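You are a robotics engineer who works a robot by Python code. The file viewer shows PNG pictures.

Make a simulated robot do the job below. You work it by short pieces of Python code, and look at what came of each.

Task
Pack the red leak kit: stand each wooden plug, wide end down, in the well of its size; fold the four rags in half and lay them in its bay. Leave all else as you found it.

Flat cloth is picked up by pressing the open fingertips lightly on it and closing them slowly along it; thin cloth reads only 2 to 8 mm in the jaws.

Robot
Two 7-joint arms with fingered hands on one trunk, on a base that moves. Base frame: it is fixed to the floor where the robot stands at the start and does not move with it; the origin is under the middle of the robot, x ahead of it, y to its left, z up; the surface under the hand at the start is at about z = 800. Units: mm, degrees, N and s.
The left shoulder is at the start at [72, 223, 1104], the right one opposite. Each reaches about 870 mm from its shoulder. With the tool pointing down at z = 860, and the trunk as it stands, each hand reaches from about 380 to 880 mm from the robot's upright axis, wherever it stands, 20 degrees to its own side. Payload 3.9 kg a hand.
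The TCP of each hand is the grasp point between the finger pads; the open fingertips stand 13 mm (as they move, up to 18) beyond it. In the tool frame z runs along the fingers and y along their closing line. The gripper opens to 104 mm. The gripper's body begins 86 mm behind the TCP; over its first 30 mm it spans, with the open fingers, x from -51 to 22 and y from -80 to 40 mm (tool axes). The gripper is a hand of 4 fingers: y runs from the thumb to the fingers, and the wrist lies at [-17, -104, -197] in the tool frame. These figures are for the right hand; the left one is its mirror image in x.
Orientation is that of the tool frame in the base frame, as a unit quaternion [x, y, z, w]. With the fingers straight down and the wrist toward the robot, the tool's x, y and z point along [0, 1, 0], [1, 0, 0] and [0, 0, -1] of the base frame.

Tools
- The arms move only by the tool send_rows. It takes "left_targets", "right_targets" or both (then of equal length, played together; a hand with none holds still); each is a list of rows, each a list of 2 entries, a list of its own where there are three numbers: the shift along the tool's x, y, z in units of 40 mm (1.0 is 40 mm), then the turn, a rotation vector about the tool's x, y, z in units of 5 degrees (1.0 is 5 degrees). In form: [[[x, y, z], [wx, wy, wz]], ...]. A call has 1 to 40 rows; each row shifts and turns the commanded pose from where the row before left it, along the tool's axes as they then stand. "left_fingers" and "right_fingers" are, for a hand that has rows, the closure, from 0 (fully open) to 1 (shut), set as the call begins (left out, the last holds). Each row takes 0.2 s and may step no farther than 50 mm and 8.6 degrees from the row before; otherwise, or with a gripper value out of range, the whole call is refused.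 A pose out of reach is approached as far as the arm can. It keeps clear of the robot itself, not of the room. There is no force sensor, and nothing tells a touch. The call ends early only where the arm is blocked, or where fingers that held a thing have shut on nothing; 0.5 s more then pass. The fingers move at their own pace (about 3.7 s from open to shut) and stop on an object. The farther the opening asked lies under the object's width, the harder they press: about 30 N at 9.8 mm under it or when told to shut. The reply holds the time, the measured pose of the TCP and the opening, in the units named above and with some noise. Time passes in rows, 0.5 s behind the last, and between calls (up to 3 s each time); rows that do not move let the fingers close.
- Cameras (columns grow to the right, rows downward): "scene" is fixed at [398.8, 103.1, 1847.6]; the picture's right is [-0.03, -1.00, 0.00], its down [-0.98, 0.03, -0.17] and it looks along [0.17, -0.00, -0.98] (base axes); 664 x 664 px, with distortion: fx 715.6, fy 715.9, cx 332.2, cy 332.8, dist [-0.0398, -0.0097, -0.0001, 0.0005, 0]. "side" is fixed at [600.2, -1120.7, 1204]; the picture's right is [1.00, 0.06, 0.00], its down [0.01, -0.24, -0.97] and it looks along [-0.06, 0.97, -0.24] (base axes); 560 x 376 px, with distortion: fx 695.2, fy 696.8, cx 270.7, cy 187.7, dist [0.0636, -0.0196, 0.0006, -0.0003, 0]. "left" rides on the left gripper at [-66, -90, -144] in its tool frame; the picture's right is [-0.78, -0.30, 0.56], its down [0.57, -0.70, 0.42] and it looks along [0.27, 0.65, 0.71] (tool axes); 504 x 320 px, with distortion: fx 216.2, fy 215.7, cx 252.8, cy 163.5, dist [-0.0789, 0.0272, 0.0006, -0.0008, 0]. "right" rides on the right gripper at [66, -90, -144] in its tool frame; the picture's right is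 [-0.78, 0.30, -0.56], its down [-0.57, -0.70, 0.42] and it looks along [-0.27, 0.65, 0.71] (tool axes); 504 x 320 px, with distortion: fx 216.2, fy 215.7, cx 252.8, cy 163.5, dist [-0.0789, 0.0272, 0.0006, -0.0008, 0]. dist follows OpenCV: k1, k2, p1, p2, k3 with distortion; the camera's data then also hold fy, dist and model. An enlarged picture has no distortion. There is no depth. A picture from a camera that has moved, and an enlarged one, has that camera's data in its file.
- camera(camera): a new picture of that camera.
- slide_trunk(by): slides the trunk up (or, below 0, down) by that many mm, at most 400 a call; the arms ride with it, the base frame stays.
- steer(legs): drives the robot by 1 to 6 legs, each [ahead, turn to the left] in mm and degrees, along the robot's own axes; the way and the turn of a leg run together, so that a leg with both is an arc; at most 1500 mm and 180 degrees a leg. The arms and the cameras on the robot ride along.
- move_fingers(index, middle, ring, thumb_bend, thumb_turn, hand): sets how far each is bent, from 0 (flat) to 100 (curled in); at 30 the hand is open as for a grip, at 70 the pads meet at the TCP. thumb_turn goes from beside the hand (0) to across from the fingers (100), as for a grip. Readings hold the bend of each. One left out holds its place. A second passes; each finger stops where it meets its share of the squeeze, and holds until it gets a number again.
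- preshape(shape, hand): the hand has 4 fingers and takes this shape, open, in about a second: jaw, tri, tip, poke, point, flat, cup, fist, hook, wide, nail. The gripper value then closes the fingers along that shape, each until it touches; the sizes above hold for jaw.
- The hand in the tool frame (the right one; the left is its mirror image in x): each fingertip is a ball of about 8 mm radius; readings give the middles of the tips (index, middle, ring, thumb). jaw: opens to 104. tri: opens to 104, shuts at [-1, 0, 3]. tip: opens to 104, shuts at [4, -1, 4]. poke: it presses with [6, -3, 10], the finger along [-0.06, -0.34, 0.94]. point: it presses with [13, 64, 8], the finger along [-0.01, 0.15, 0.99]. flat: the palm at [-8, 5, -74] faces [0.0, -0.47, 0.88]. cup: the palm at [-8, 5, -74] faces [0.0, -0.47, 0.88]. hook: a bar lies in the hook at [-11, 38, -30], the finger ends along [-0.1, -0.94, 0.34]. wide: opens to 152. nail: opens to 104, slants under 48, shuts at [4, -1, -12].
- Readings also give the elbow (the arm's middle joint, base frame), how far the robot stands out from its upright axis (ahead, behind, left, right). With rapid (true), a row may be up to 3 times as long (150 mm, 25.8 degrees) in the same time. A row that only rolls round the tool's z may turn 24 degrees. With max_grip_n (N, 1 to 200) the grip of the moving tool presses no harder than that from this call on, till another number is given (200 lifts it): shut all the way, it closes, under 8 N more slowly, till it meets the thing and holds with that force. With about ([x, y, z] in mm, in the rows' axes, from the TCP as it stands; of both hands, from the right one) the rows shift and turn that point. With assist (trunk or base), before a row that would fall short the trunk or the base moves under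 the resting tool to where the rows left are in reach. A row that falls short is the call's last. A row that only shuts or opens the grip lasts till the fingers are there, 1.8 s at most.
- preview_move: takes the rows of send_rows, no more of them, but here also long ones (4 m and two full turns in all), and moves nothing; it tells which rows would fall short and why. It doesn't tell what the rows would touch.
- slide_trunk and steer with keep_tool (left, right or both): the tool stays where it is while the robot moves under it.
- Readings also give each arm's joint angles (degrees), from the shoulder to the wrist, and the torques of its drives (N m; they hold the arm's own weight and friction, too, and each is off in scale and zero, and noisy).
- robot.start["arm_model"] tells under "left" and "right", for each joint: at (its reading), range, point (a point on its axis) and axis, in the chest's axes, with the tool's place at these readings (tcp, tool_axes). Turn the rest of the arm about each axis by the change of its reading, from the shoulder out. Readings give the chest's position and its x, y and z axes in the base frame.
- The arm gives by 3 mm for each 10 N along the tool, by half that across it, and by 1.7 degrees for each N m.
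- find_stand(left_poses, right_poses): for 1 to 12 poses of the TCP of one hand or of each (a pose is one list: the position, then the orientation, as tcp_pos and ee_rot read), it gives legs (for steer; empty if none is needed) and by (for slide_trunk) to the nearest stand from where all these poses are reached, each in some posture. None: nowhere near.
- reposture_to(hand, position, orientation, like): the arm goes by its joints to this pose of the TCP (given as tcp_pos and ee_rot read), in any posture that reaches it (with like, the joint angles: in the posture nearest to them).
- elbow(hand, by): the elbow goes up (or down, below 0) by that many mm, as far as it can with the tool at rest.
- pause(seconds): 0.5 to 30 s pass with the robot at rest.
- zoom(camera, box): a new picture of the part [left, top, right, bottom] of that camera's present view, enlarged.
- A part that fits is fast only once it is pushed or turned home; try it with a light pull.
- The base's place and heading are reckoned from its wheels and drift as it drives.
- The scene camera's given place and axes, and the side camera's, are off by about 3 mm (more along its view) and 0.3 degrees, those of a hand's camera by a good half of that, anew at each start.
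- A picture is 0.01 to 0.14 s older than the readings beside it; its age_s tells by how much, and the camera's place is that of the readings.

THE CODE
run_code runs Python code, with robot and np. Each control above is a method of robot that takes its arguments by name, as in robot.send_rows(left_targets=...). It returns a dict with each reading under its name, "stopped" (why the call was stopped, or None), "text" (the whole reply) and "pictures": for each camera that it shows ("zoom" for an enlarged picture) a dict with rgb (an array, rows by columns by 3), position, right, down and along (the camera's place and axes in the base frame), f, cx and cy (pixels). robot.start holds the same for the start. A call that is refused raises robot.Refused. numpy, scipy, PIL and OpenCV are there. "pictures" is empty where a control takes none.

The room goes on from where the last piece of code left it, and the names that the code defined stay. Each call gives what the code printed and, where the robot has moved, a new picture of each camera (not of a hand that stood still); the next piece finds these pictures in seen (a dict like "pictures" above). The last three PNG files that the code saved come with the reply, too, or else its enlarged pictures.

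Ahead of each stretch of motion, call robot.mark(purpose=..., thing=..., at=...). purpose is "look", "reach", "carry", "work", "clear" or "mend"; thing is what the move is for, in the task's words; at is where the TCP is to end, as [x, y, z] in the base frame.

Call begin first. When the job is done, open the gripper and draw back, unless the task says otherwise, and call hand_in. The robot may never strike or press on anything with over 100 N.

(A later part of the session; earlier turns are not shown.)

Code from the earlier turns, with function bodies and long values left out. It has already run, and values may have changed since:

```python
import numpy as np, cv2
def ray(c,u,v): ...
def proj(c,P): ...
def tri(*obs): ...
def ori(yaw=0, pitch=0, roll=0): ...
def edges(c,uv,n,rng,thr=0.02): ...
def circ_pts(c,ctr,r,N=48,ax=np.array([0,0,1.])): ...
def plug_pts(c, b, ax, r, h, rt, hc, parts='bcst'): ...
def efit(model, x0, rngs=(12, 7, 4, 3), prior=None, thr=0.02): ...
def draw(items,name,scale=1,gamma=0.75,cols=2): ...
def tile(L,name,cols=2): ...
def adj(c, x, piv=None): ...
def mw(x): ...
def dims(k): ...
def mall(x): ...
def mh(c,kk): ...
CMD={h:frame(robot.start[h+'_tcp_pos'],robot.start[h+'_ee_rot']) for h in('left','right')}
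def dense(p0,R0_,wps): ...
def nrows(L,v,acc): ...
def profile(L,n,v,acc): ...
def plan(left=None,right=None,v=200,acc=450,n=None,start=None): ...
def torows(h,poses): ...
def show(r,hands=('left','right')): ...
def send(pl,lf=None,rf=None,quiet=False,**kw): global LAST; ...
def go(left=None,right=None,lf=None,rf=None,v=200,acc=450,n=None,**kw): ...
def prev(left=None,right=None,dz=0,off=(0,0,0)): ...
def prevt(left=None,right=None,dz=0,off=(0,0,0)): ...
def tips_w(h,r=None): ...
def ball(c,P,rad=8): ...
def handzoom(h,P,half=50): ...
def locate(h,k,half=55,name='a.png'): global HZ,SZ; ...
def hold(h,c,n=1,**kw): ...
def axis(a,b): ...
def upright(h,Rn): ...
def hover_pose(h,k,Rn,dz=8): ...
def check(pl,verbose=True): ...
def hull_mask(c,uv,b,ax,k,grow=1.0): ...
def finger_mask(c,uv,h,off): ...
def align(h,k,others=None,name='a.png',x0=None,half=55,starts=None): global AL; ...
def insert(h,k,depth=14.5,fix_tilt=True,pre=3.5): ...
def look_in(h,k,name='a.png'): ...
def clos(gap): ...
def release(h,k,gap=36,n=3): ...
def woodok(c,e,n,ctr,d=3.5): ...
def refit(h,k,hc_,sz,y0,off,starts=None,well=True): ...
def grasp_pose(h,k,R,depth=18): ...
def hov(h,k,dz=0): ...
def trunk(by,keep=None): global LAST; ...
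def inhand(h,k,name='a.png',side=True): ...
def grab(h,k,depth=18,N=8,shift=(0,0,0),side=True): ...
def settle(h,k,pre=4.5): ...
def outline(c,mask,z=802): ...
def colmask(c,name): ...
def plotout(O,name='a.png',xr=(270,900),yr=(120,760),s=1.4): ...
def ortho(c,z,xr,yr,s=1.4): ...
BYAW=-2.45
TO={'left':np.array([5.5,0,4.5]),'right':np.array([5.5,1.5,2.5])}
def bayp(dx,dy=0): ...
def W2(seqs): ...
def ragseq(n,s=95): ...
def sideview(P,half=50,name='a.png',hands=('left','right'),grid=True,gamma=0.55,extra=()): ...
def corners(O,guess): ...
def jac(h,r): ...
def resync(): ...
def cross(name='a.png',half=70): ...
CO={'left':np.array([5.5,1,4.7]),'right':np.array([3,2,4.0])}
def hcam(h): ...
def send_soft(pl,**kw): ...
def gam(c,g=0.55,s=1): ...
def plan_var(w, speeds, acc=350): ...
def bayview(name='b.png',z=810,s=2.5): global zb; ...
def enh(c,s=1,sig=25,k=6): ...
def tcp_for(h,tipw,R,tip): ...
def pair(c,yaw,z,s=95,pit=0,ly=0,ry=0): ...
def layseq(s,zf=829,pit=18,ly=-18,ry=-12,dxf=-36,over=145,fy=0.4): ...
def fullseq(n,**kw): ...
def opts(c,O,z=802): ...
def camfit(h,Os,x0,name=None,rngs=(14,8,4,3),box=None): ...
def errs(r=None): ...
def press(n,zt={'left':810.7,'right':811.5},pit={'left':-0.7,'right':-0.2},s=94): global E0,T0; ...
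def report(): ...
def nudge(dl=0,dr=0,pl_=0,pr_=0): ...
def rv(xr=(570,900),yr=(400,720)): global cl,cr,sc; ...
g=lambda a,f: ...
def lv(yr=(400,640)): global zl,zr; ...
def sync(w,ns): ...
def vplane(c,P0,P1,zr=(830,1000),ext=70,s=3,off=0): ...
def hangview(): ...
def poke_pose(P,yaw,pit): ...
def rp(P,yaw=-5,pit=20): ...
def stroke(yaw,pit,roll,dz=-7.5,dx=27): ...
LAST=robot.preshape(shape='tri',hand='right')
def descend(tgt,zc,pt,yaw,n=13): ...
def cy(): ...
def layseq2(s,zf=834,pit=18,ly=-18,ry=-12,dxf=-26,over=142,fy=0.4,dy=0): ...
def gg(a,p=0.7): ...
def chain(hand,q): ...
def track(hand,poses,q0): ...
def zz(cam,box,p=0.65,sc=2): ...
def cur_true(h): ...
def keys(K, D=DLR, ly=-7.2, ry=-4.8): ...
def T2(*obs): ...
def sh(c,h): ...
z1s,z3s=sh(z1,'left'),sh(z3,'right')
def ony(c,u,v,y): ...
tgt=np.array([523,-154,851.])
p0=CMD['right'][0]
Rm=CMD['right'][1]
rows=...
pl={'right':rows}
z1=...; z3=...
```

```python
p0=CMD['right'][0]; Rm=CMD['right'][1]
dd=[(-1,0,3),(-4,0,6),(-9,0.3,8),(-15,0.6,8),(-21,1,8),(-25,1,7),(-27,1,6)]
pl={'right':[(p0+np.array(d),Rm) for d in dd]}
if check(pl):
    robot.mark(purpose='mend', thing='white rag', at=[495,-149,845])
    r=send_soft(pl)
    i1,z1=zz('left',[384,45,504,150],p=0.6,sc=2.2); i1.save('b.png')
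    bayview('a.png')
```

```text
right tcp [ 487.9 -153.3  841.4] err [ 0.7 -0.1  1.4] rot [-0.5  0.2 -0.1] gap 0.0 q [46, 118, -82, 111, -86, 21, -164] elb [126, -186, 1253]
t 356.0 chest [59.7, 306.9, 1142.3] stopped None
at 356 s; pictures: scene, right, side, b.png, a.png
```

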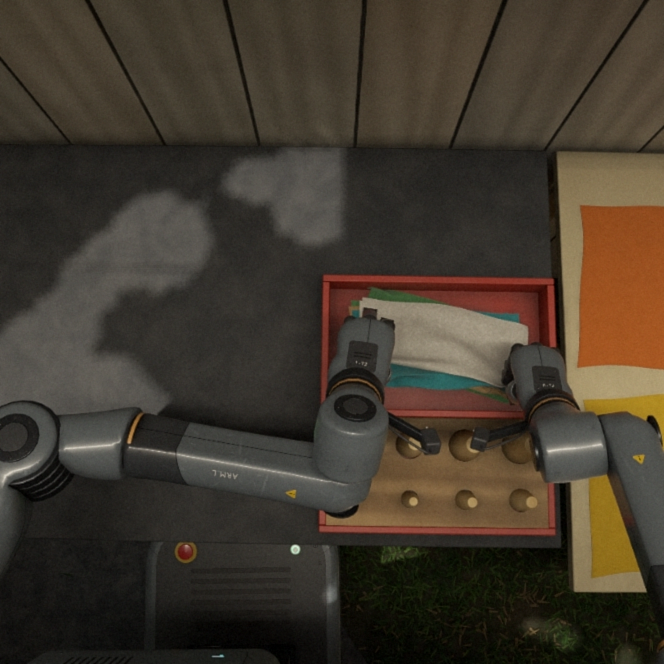

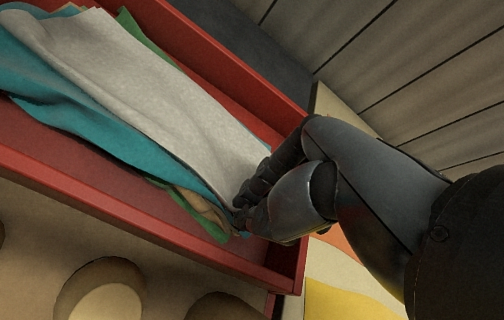

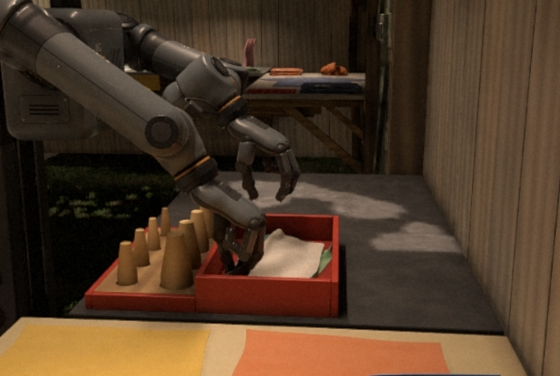

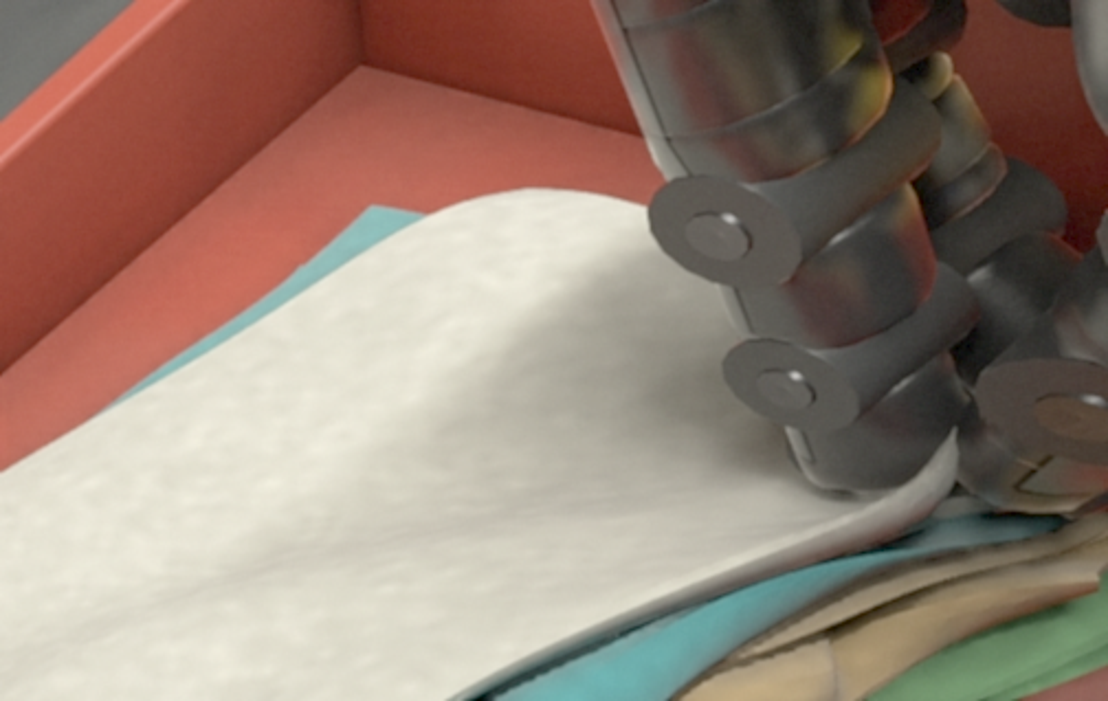

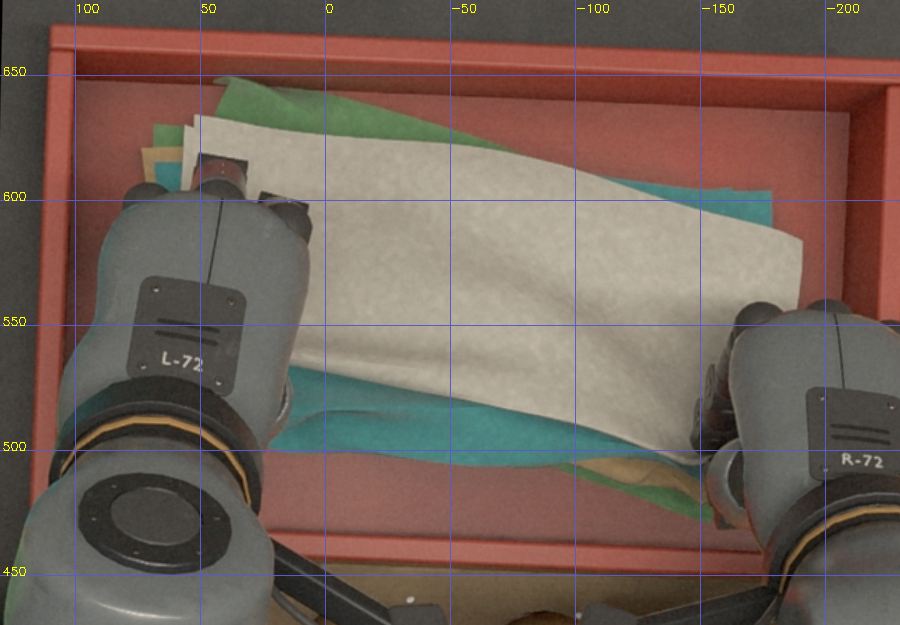

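```python
p0=CMD['right'][0]; Rm=CMD['right'][1]
dd=[(0,0,-1),(0,0,-1),(1,0,1),(2,0,8),(5,0,22),(10,0,42),(16,0,62),(20,0,74)]
pl={'right':[(p0+np.array(d),Rm) for d in dd]}
if check(pl):
    robot.mark(purpose='clear', thing='white rag', at=[515,-149,920])
    r=send_soft(pl,rf=clos(36))
    i1,z1=zz('left',[384,55,504,160],p=0.6,sc=2.2); i1.save('b.png')
    i3,z3=zz('right',[130,150,290,290],p=0.55,sc=2.2); i3.save('c.png')
    bayview('a.png')
```

```text
right tcp [ 508.7 -153.1  915.5] err [1.5 0.1 1.5] rot [-0.5  0.2 -0.1] gap 37.4 q [56, 122, -80, 111, -78, 32, -170] elb [108, -179, 1264]
t 358.1 chest [59.7, 306.8, 1141.9] stopped None
at 358 s; pictures: scene, right, side, b.png, c.png, a.png
```

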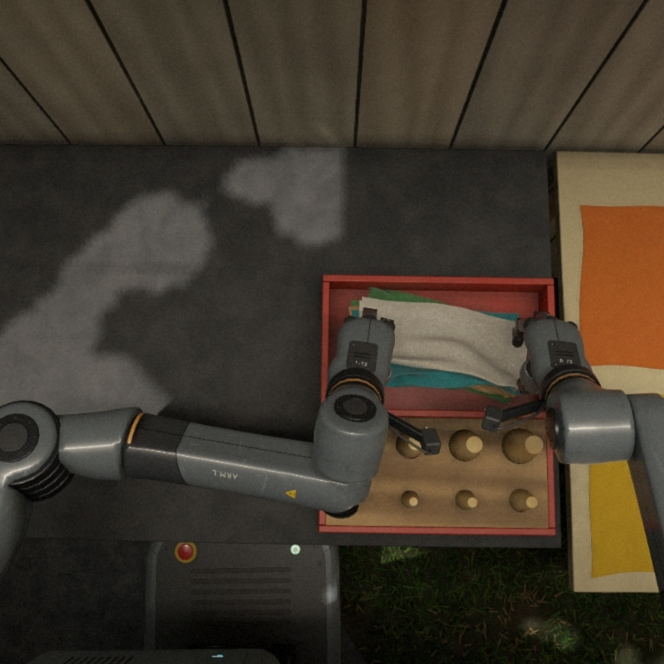

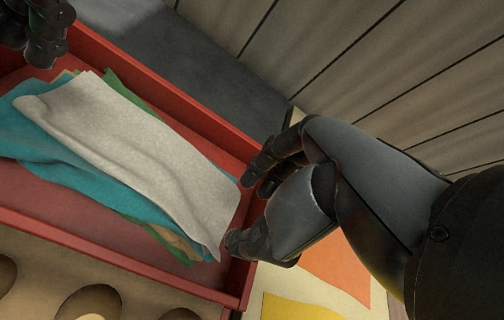

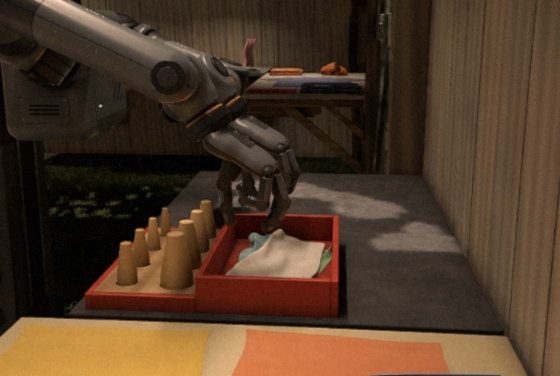

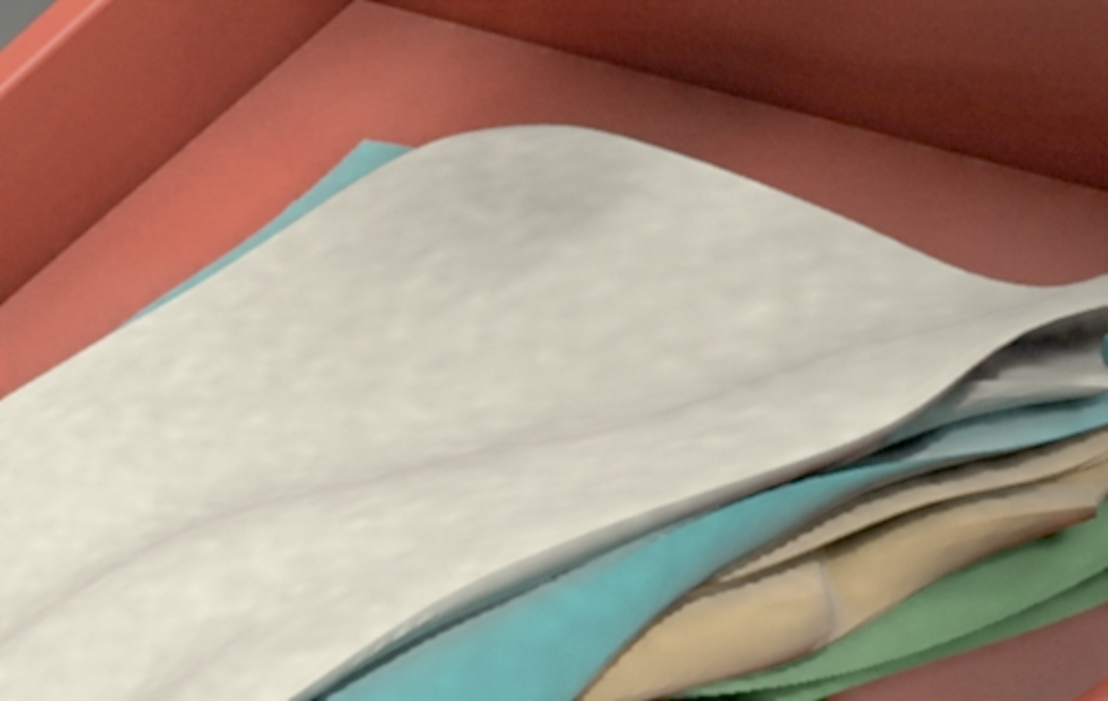

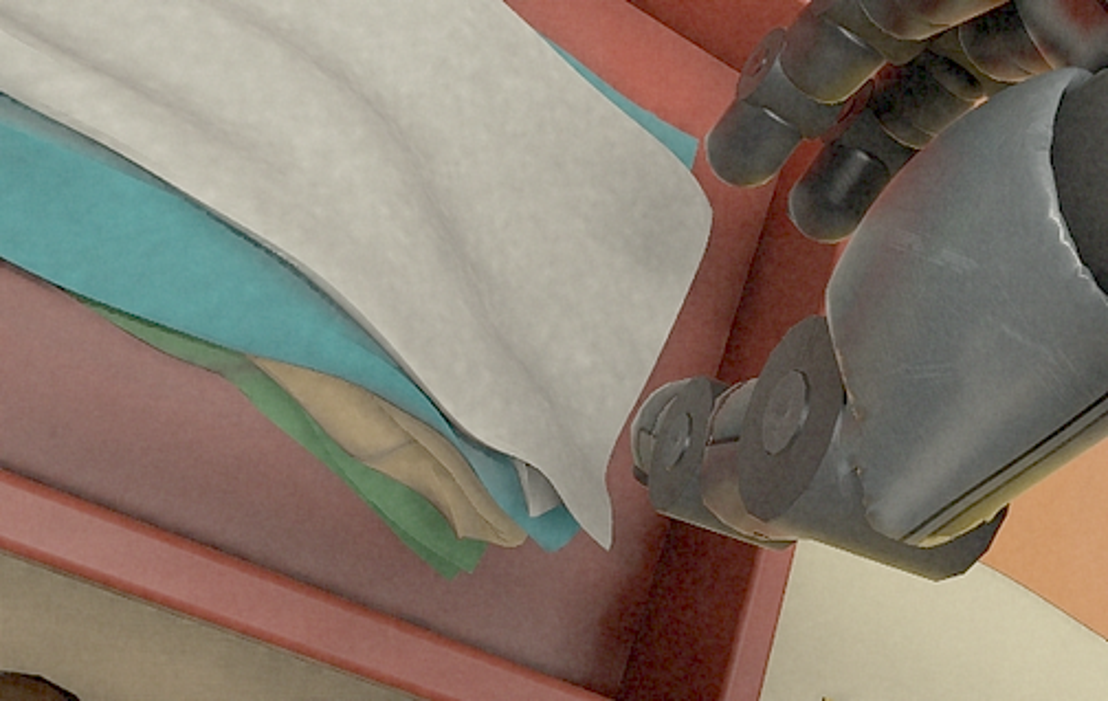

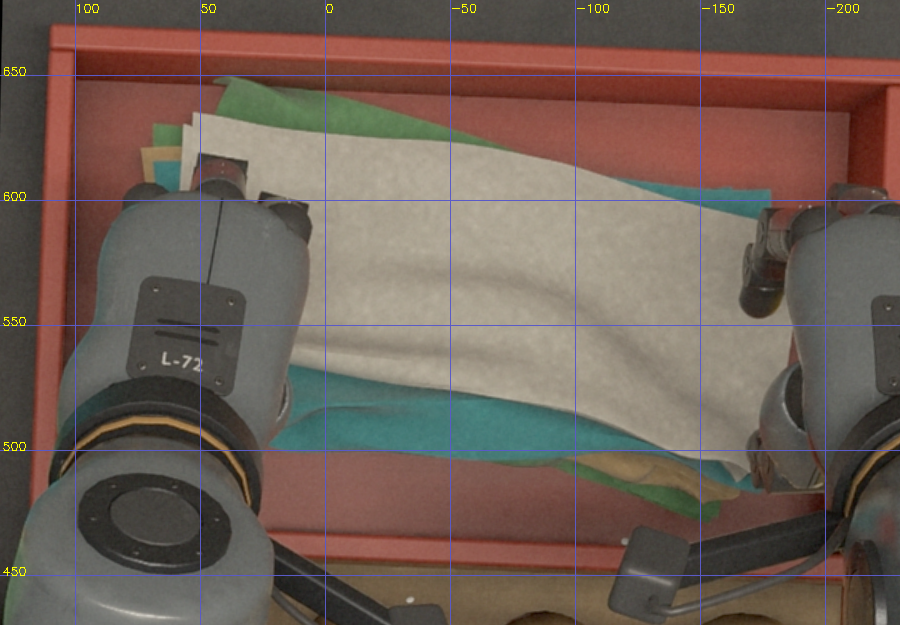

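```python
L=cur_true('left'); Rr=cur_true('right')
wl=[(L+np.array([0,25,70])-TO['left'],ori(-8,3),30),(np.array([540,430,1030.]),ori(0,5),0)]
wr=[(Rr+np.array([8,10,75])-TO['right'],ori(-6,0),30),(np.array([500,130,1040.]),ori(0,5),0)]
pl=plan(left=wl,right=wr,v=200,acc=400)
print(len(pl['left']))
for h in ('left','right'):
    o=track(h,pl[h],np.array(LAST[h+'_joint angles'],float))
    for q,P in o[::3]+o[-1:]:
        print(h,np.round(q),'elb',np.round(P[3]),'wr',np.round(P[5]),'tcp',np.round(P[7]))
print([round(float(a[0][1]-b[0][1])) for a,b in zip(pl['left'],pl['right'])])
print(check(pl))
```

```text
14
left [ 76.   0. -75.  88.  33. -92.  91.] elb [ 413.  432. 1069.] wr [ 422.   83. 1105.] tcp [529.  49. 913.]
left [  76.    9.  -68.  102.   35. -102.   89.] elb [ 428.  472. 1084.] wr [ 418.  132. 1171.] tcp [530. 101. 980.]
left [  68.   26.  -63.  122.   35. -107.   88.] elb [ 425.  571. 1069.] wr [ 418.  240. 1186.] tcp [533. 214. 997.]
left [  58.   45.  -52.  137.   38. -107.   82.] elb [ 386.  669. 1064.] wr [ 418.  348. 1202.] tcp [ 537.  327. 1014.]
left [  45.   60.  -36.  145.   44. -101.   74.] elb [ 323.  744. 1068.] wr [ 419.  440. 1216.] tcp [ 540.  422. 1029.]
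left [  44.   62.  -35.  145.   45. -101.   74.] elb [ 317.  749. 1069.] wr [ 419.  447. 1217.] tcp [ 540.  430. 1030.]
right [  56.  123.  -80.  111.  -76.   31. -172.] elb [ 104. -178. 1266.] wr [ 415. -158. 1123.] tcp [ 508. -152.  920.]
right [  60.  128.  -75.  115.  -73.   36. -172.] elb [  80. -168. 1277.] wr [ 408. -138. 1184.] tcp [ 514. -131.  988.]
right [  62.  127.  -65.  126.  -84.   42. -152.] elb [  85. -169. 1279.] wr [ 398.  -53. 1201.] tcp [ 510.  -44. 1008.]
right [  65.  117.  -55.  134.  -94.   54. -132.] elb [ 126. -182. 1264.] wr [ 388.   34. 1214.] tcp [ 505.   47. 1024.]
right [  72.  101.  -51.  136. -102.   69. -118.] elb [ 203. -186. 1240.] wr [ 379.  107. 1226.] tcp [ 500.  124. 1039.]
right [  72.   99.  -51.  136. -102.   70. -117.] elb [ 210. -185. 1238.] wr [ 379.  113. 1227.] tcp [ 500.  130. 1040.]
[201, 206, 217, 232, 243, 250, 258, 265, 272, 280, 287, 294, 299, 300]
True
at 358 s; pictures: scene, side
```

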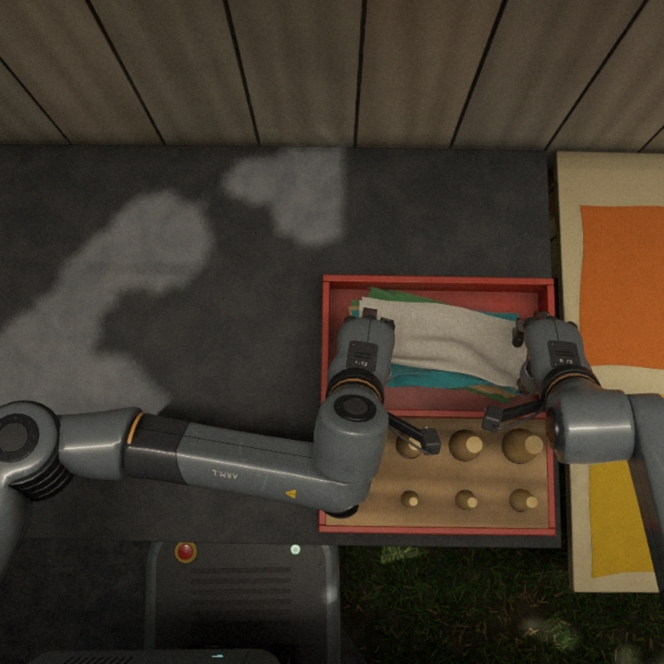

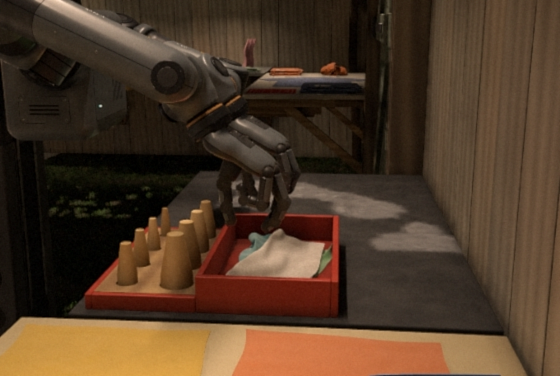

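```python
wl=[(L+np.array([0,25,70])-TO['left'],ori(-8,3),30),(np.array([585,430,1020.]),ori(0,5),0)]
wr=[(Rr+np.array([8,10,75])-TO['right'],ori(-6,0),30),(np.array([530,170,1030.]),ori(0,5),0)]
pl=plan(left=wl,right=wr,v=200,acc=400)
if check(pl):
    robot.mark(purpose='clear', thing='red leak kit', at=[530,170,1030])
    r=send_soft(pl,lf=0.0,rf=0.0)
    i1,z1=zz('scene',[305,265,575,545],p=0.8,sc=1.5); i1.save('a.png')
    i2,z2=zz('side',[75,180,355,330],p=0.6,sc=2.2); i2.save('b.png')
    bayview('c.png')
```

```text
left tcp [ 586.7  430.4 1018.3] err [ 1.7  0.4 -1.7] rot [ 0.2  0.5 -0.2] gap 97.0 q [61, 73, -54, 138, 51, -84, 79] elb [319, 762, 1151]
right tcp [ 530.8  170.9 1030.3] err [0.8 0.9 0.3] rot [-0.2  0.1 -0.1] gap 103.0 q [77, 84, -56, 130, -110, 77, -112] elb [282, -162, 1220]
t 361.4 chest [59.5, 306.6, 1141.8] stopped None
at 364 s; pictures: scene, right, left, side, a.png, b.png, c.png
```

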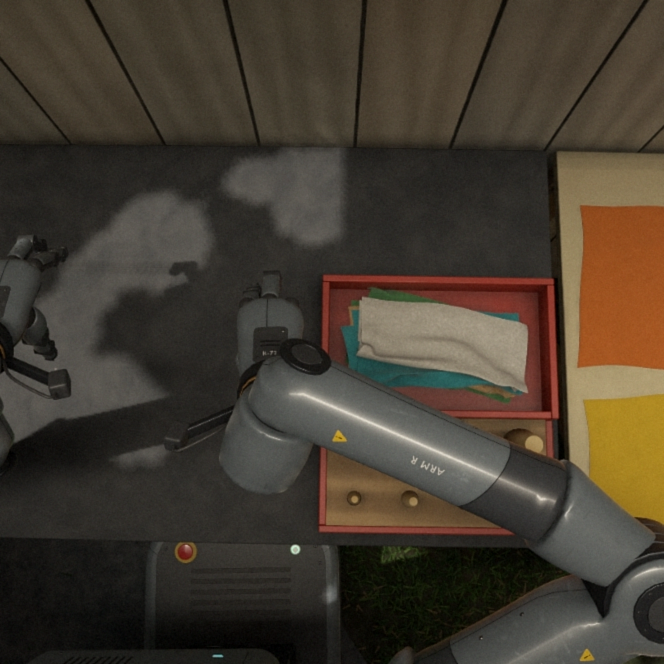

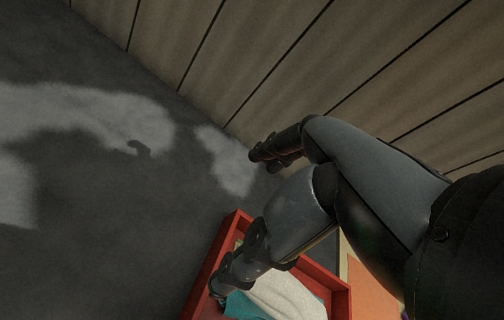

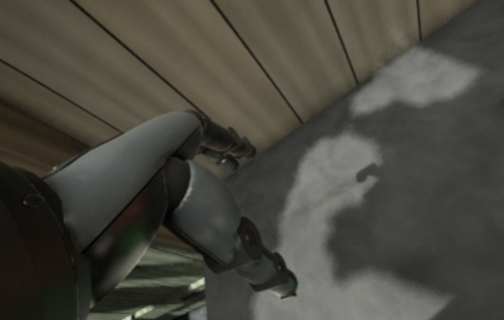

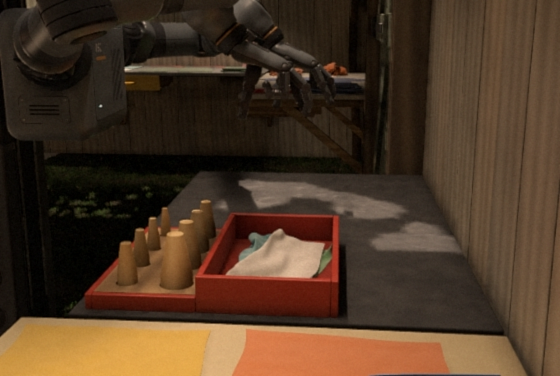

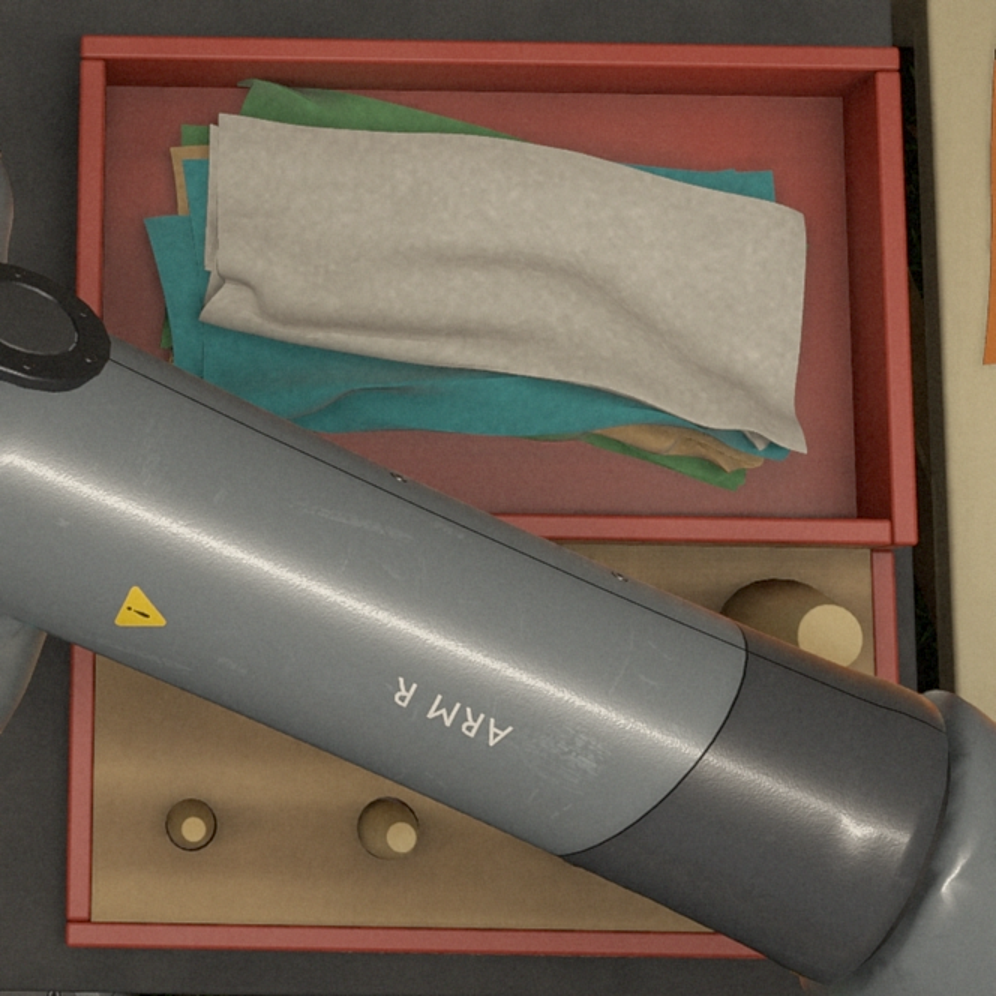

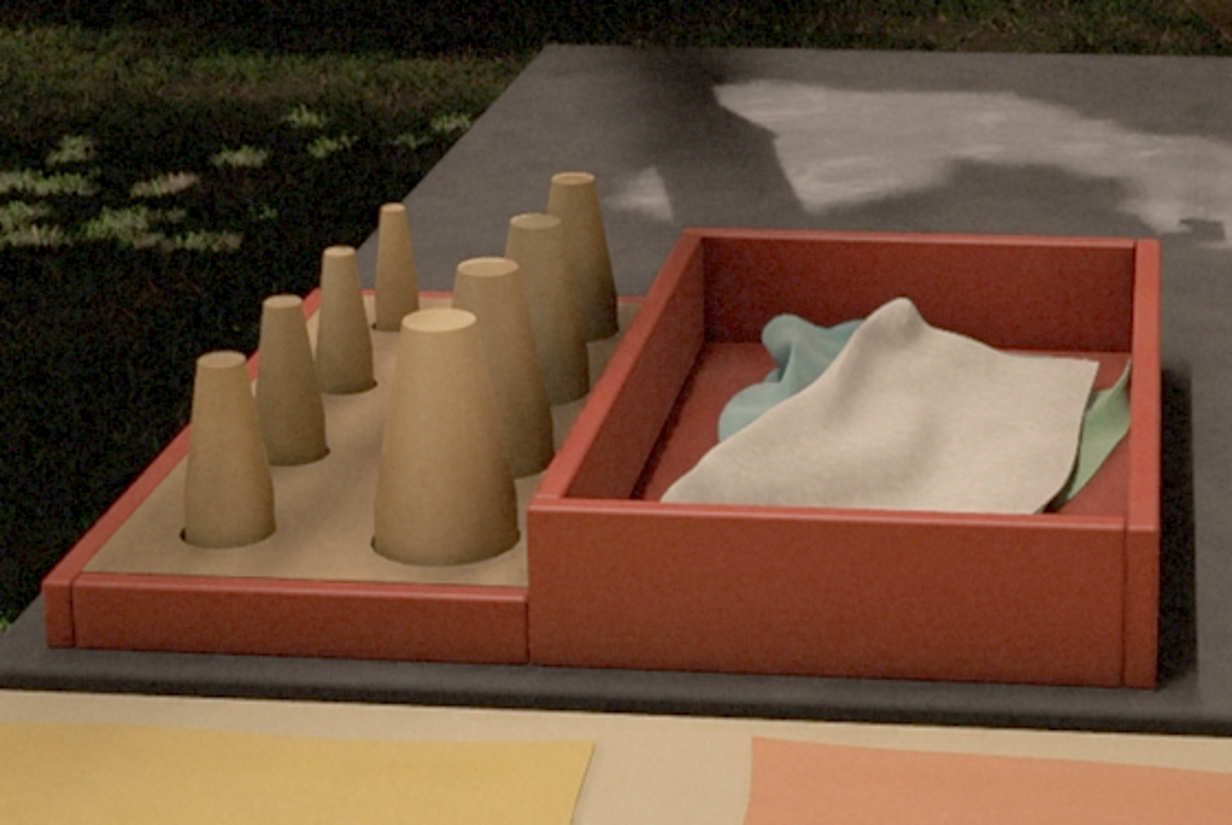

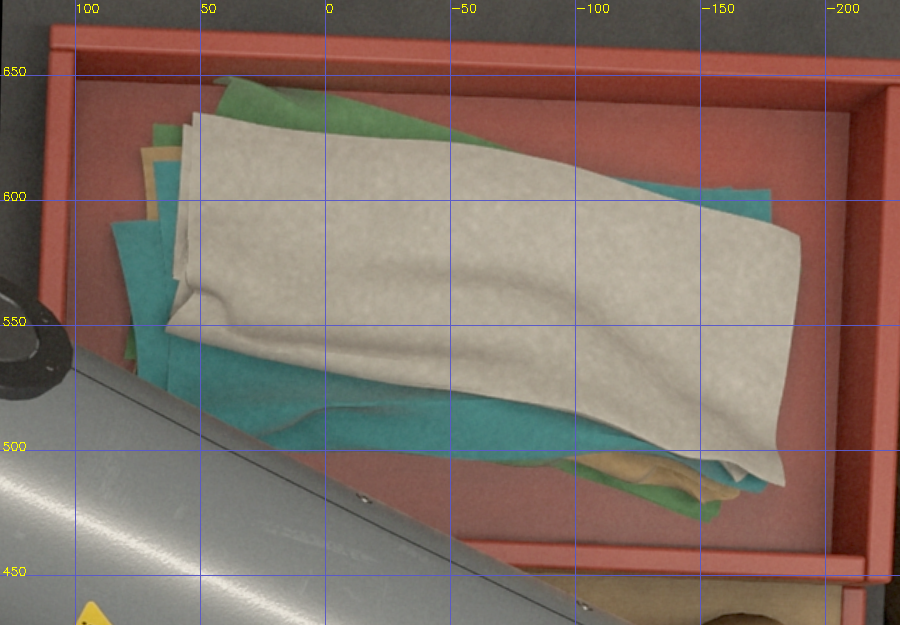

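```python
print('white hump',tri((z2,903/2.2,300/2.2),(z1,226/1.5,280/1.5)))
print('rim corner',tri((z2,1158/2.2,241/2.2),(z1,82/1.5,38/1.5)))
i,_=zz('side',[0,40,560,376],p=0.7,sc=2); i.save('a.png')
```

```text
white hump (array([554.3,  53.4, 844.2]), [4.1, 4.1])
rim corner (array([655.5, 109. , 854.3]), [2.0, 2.0])
at 366 s; pictures: a.png
```

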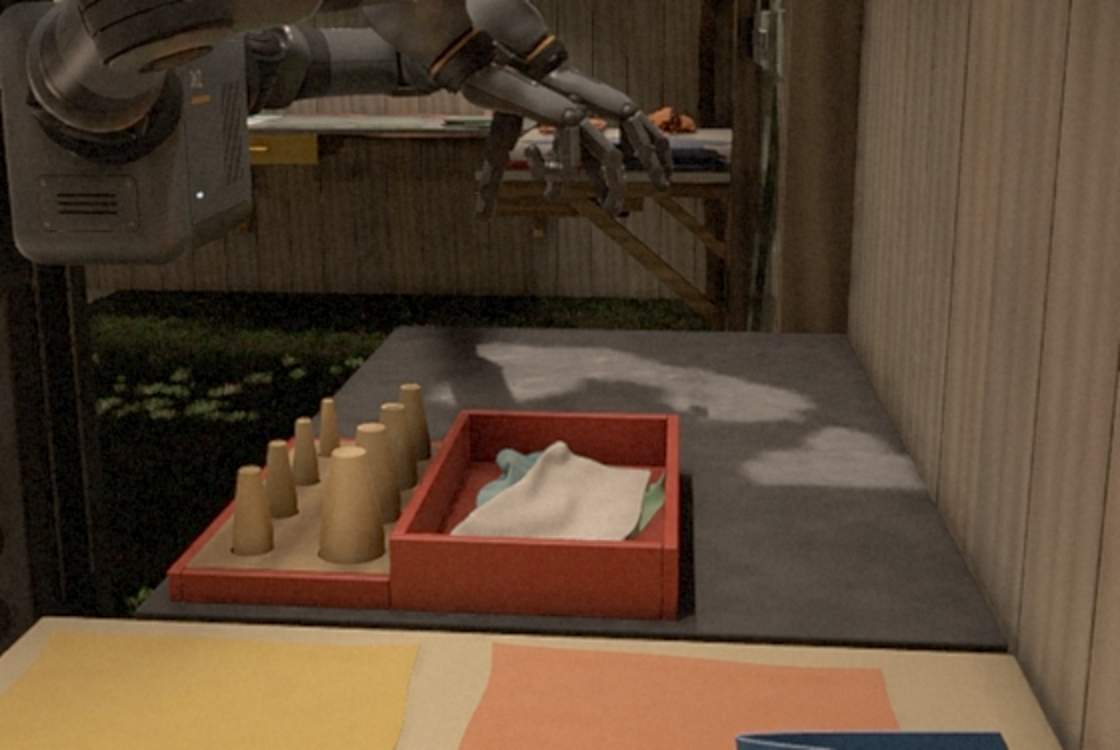

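Request:
hand_in()

```text
Handed in.
```

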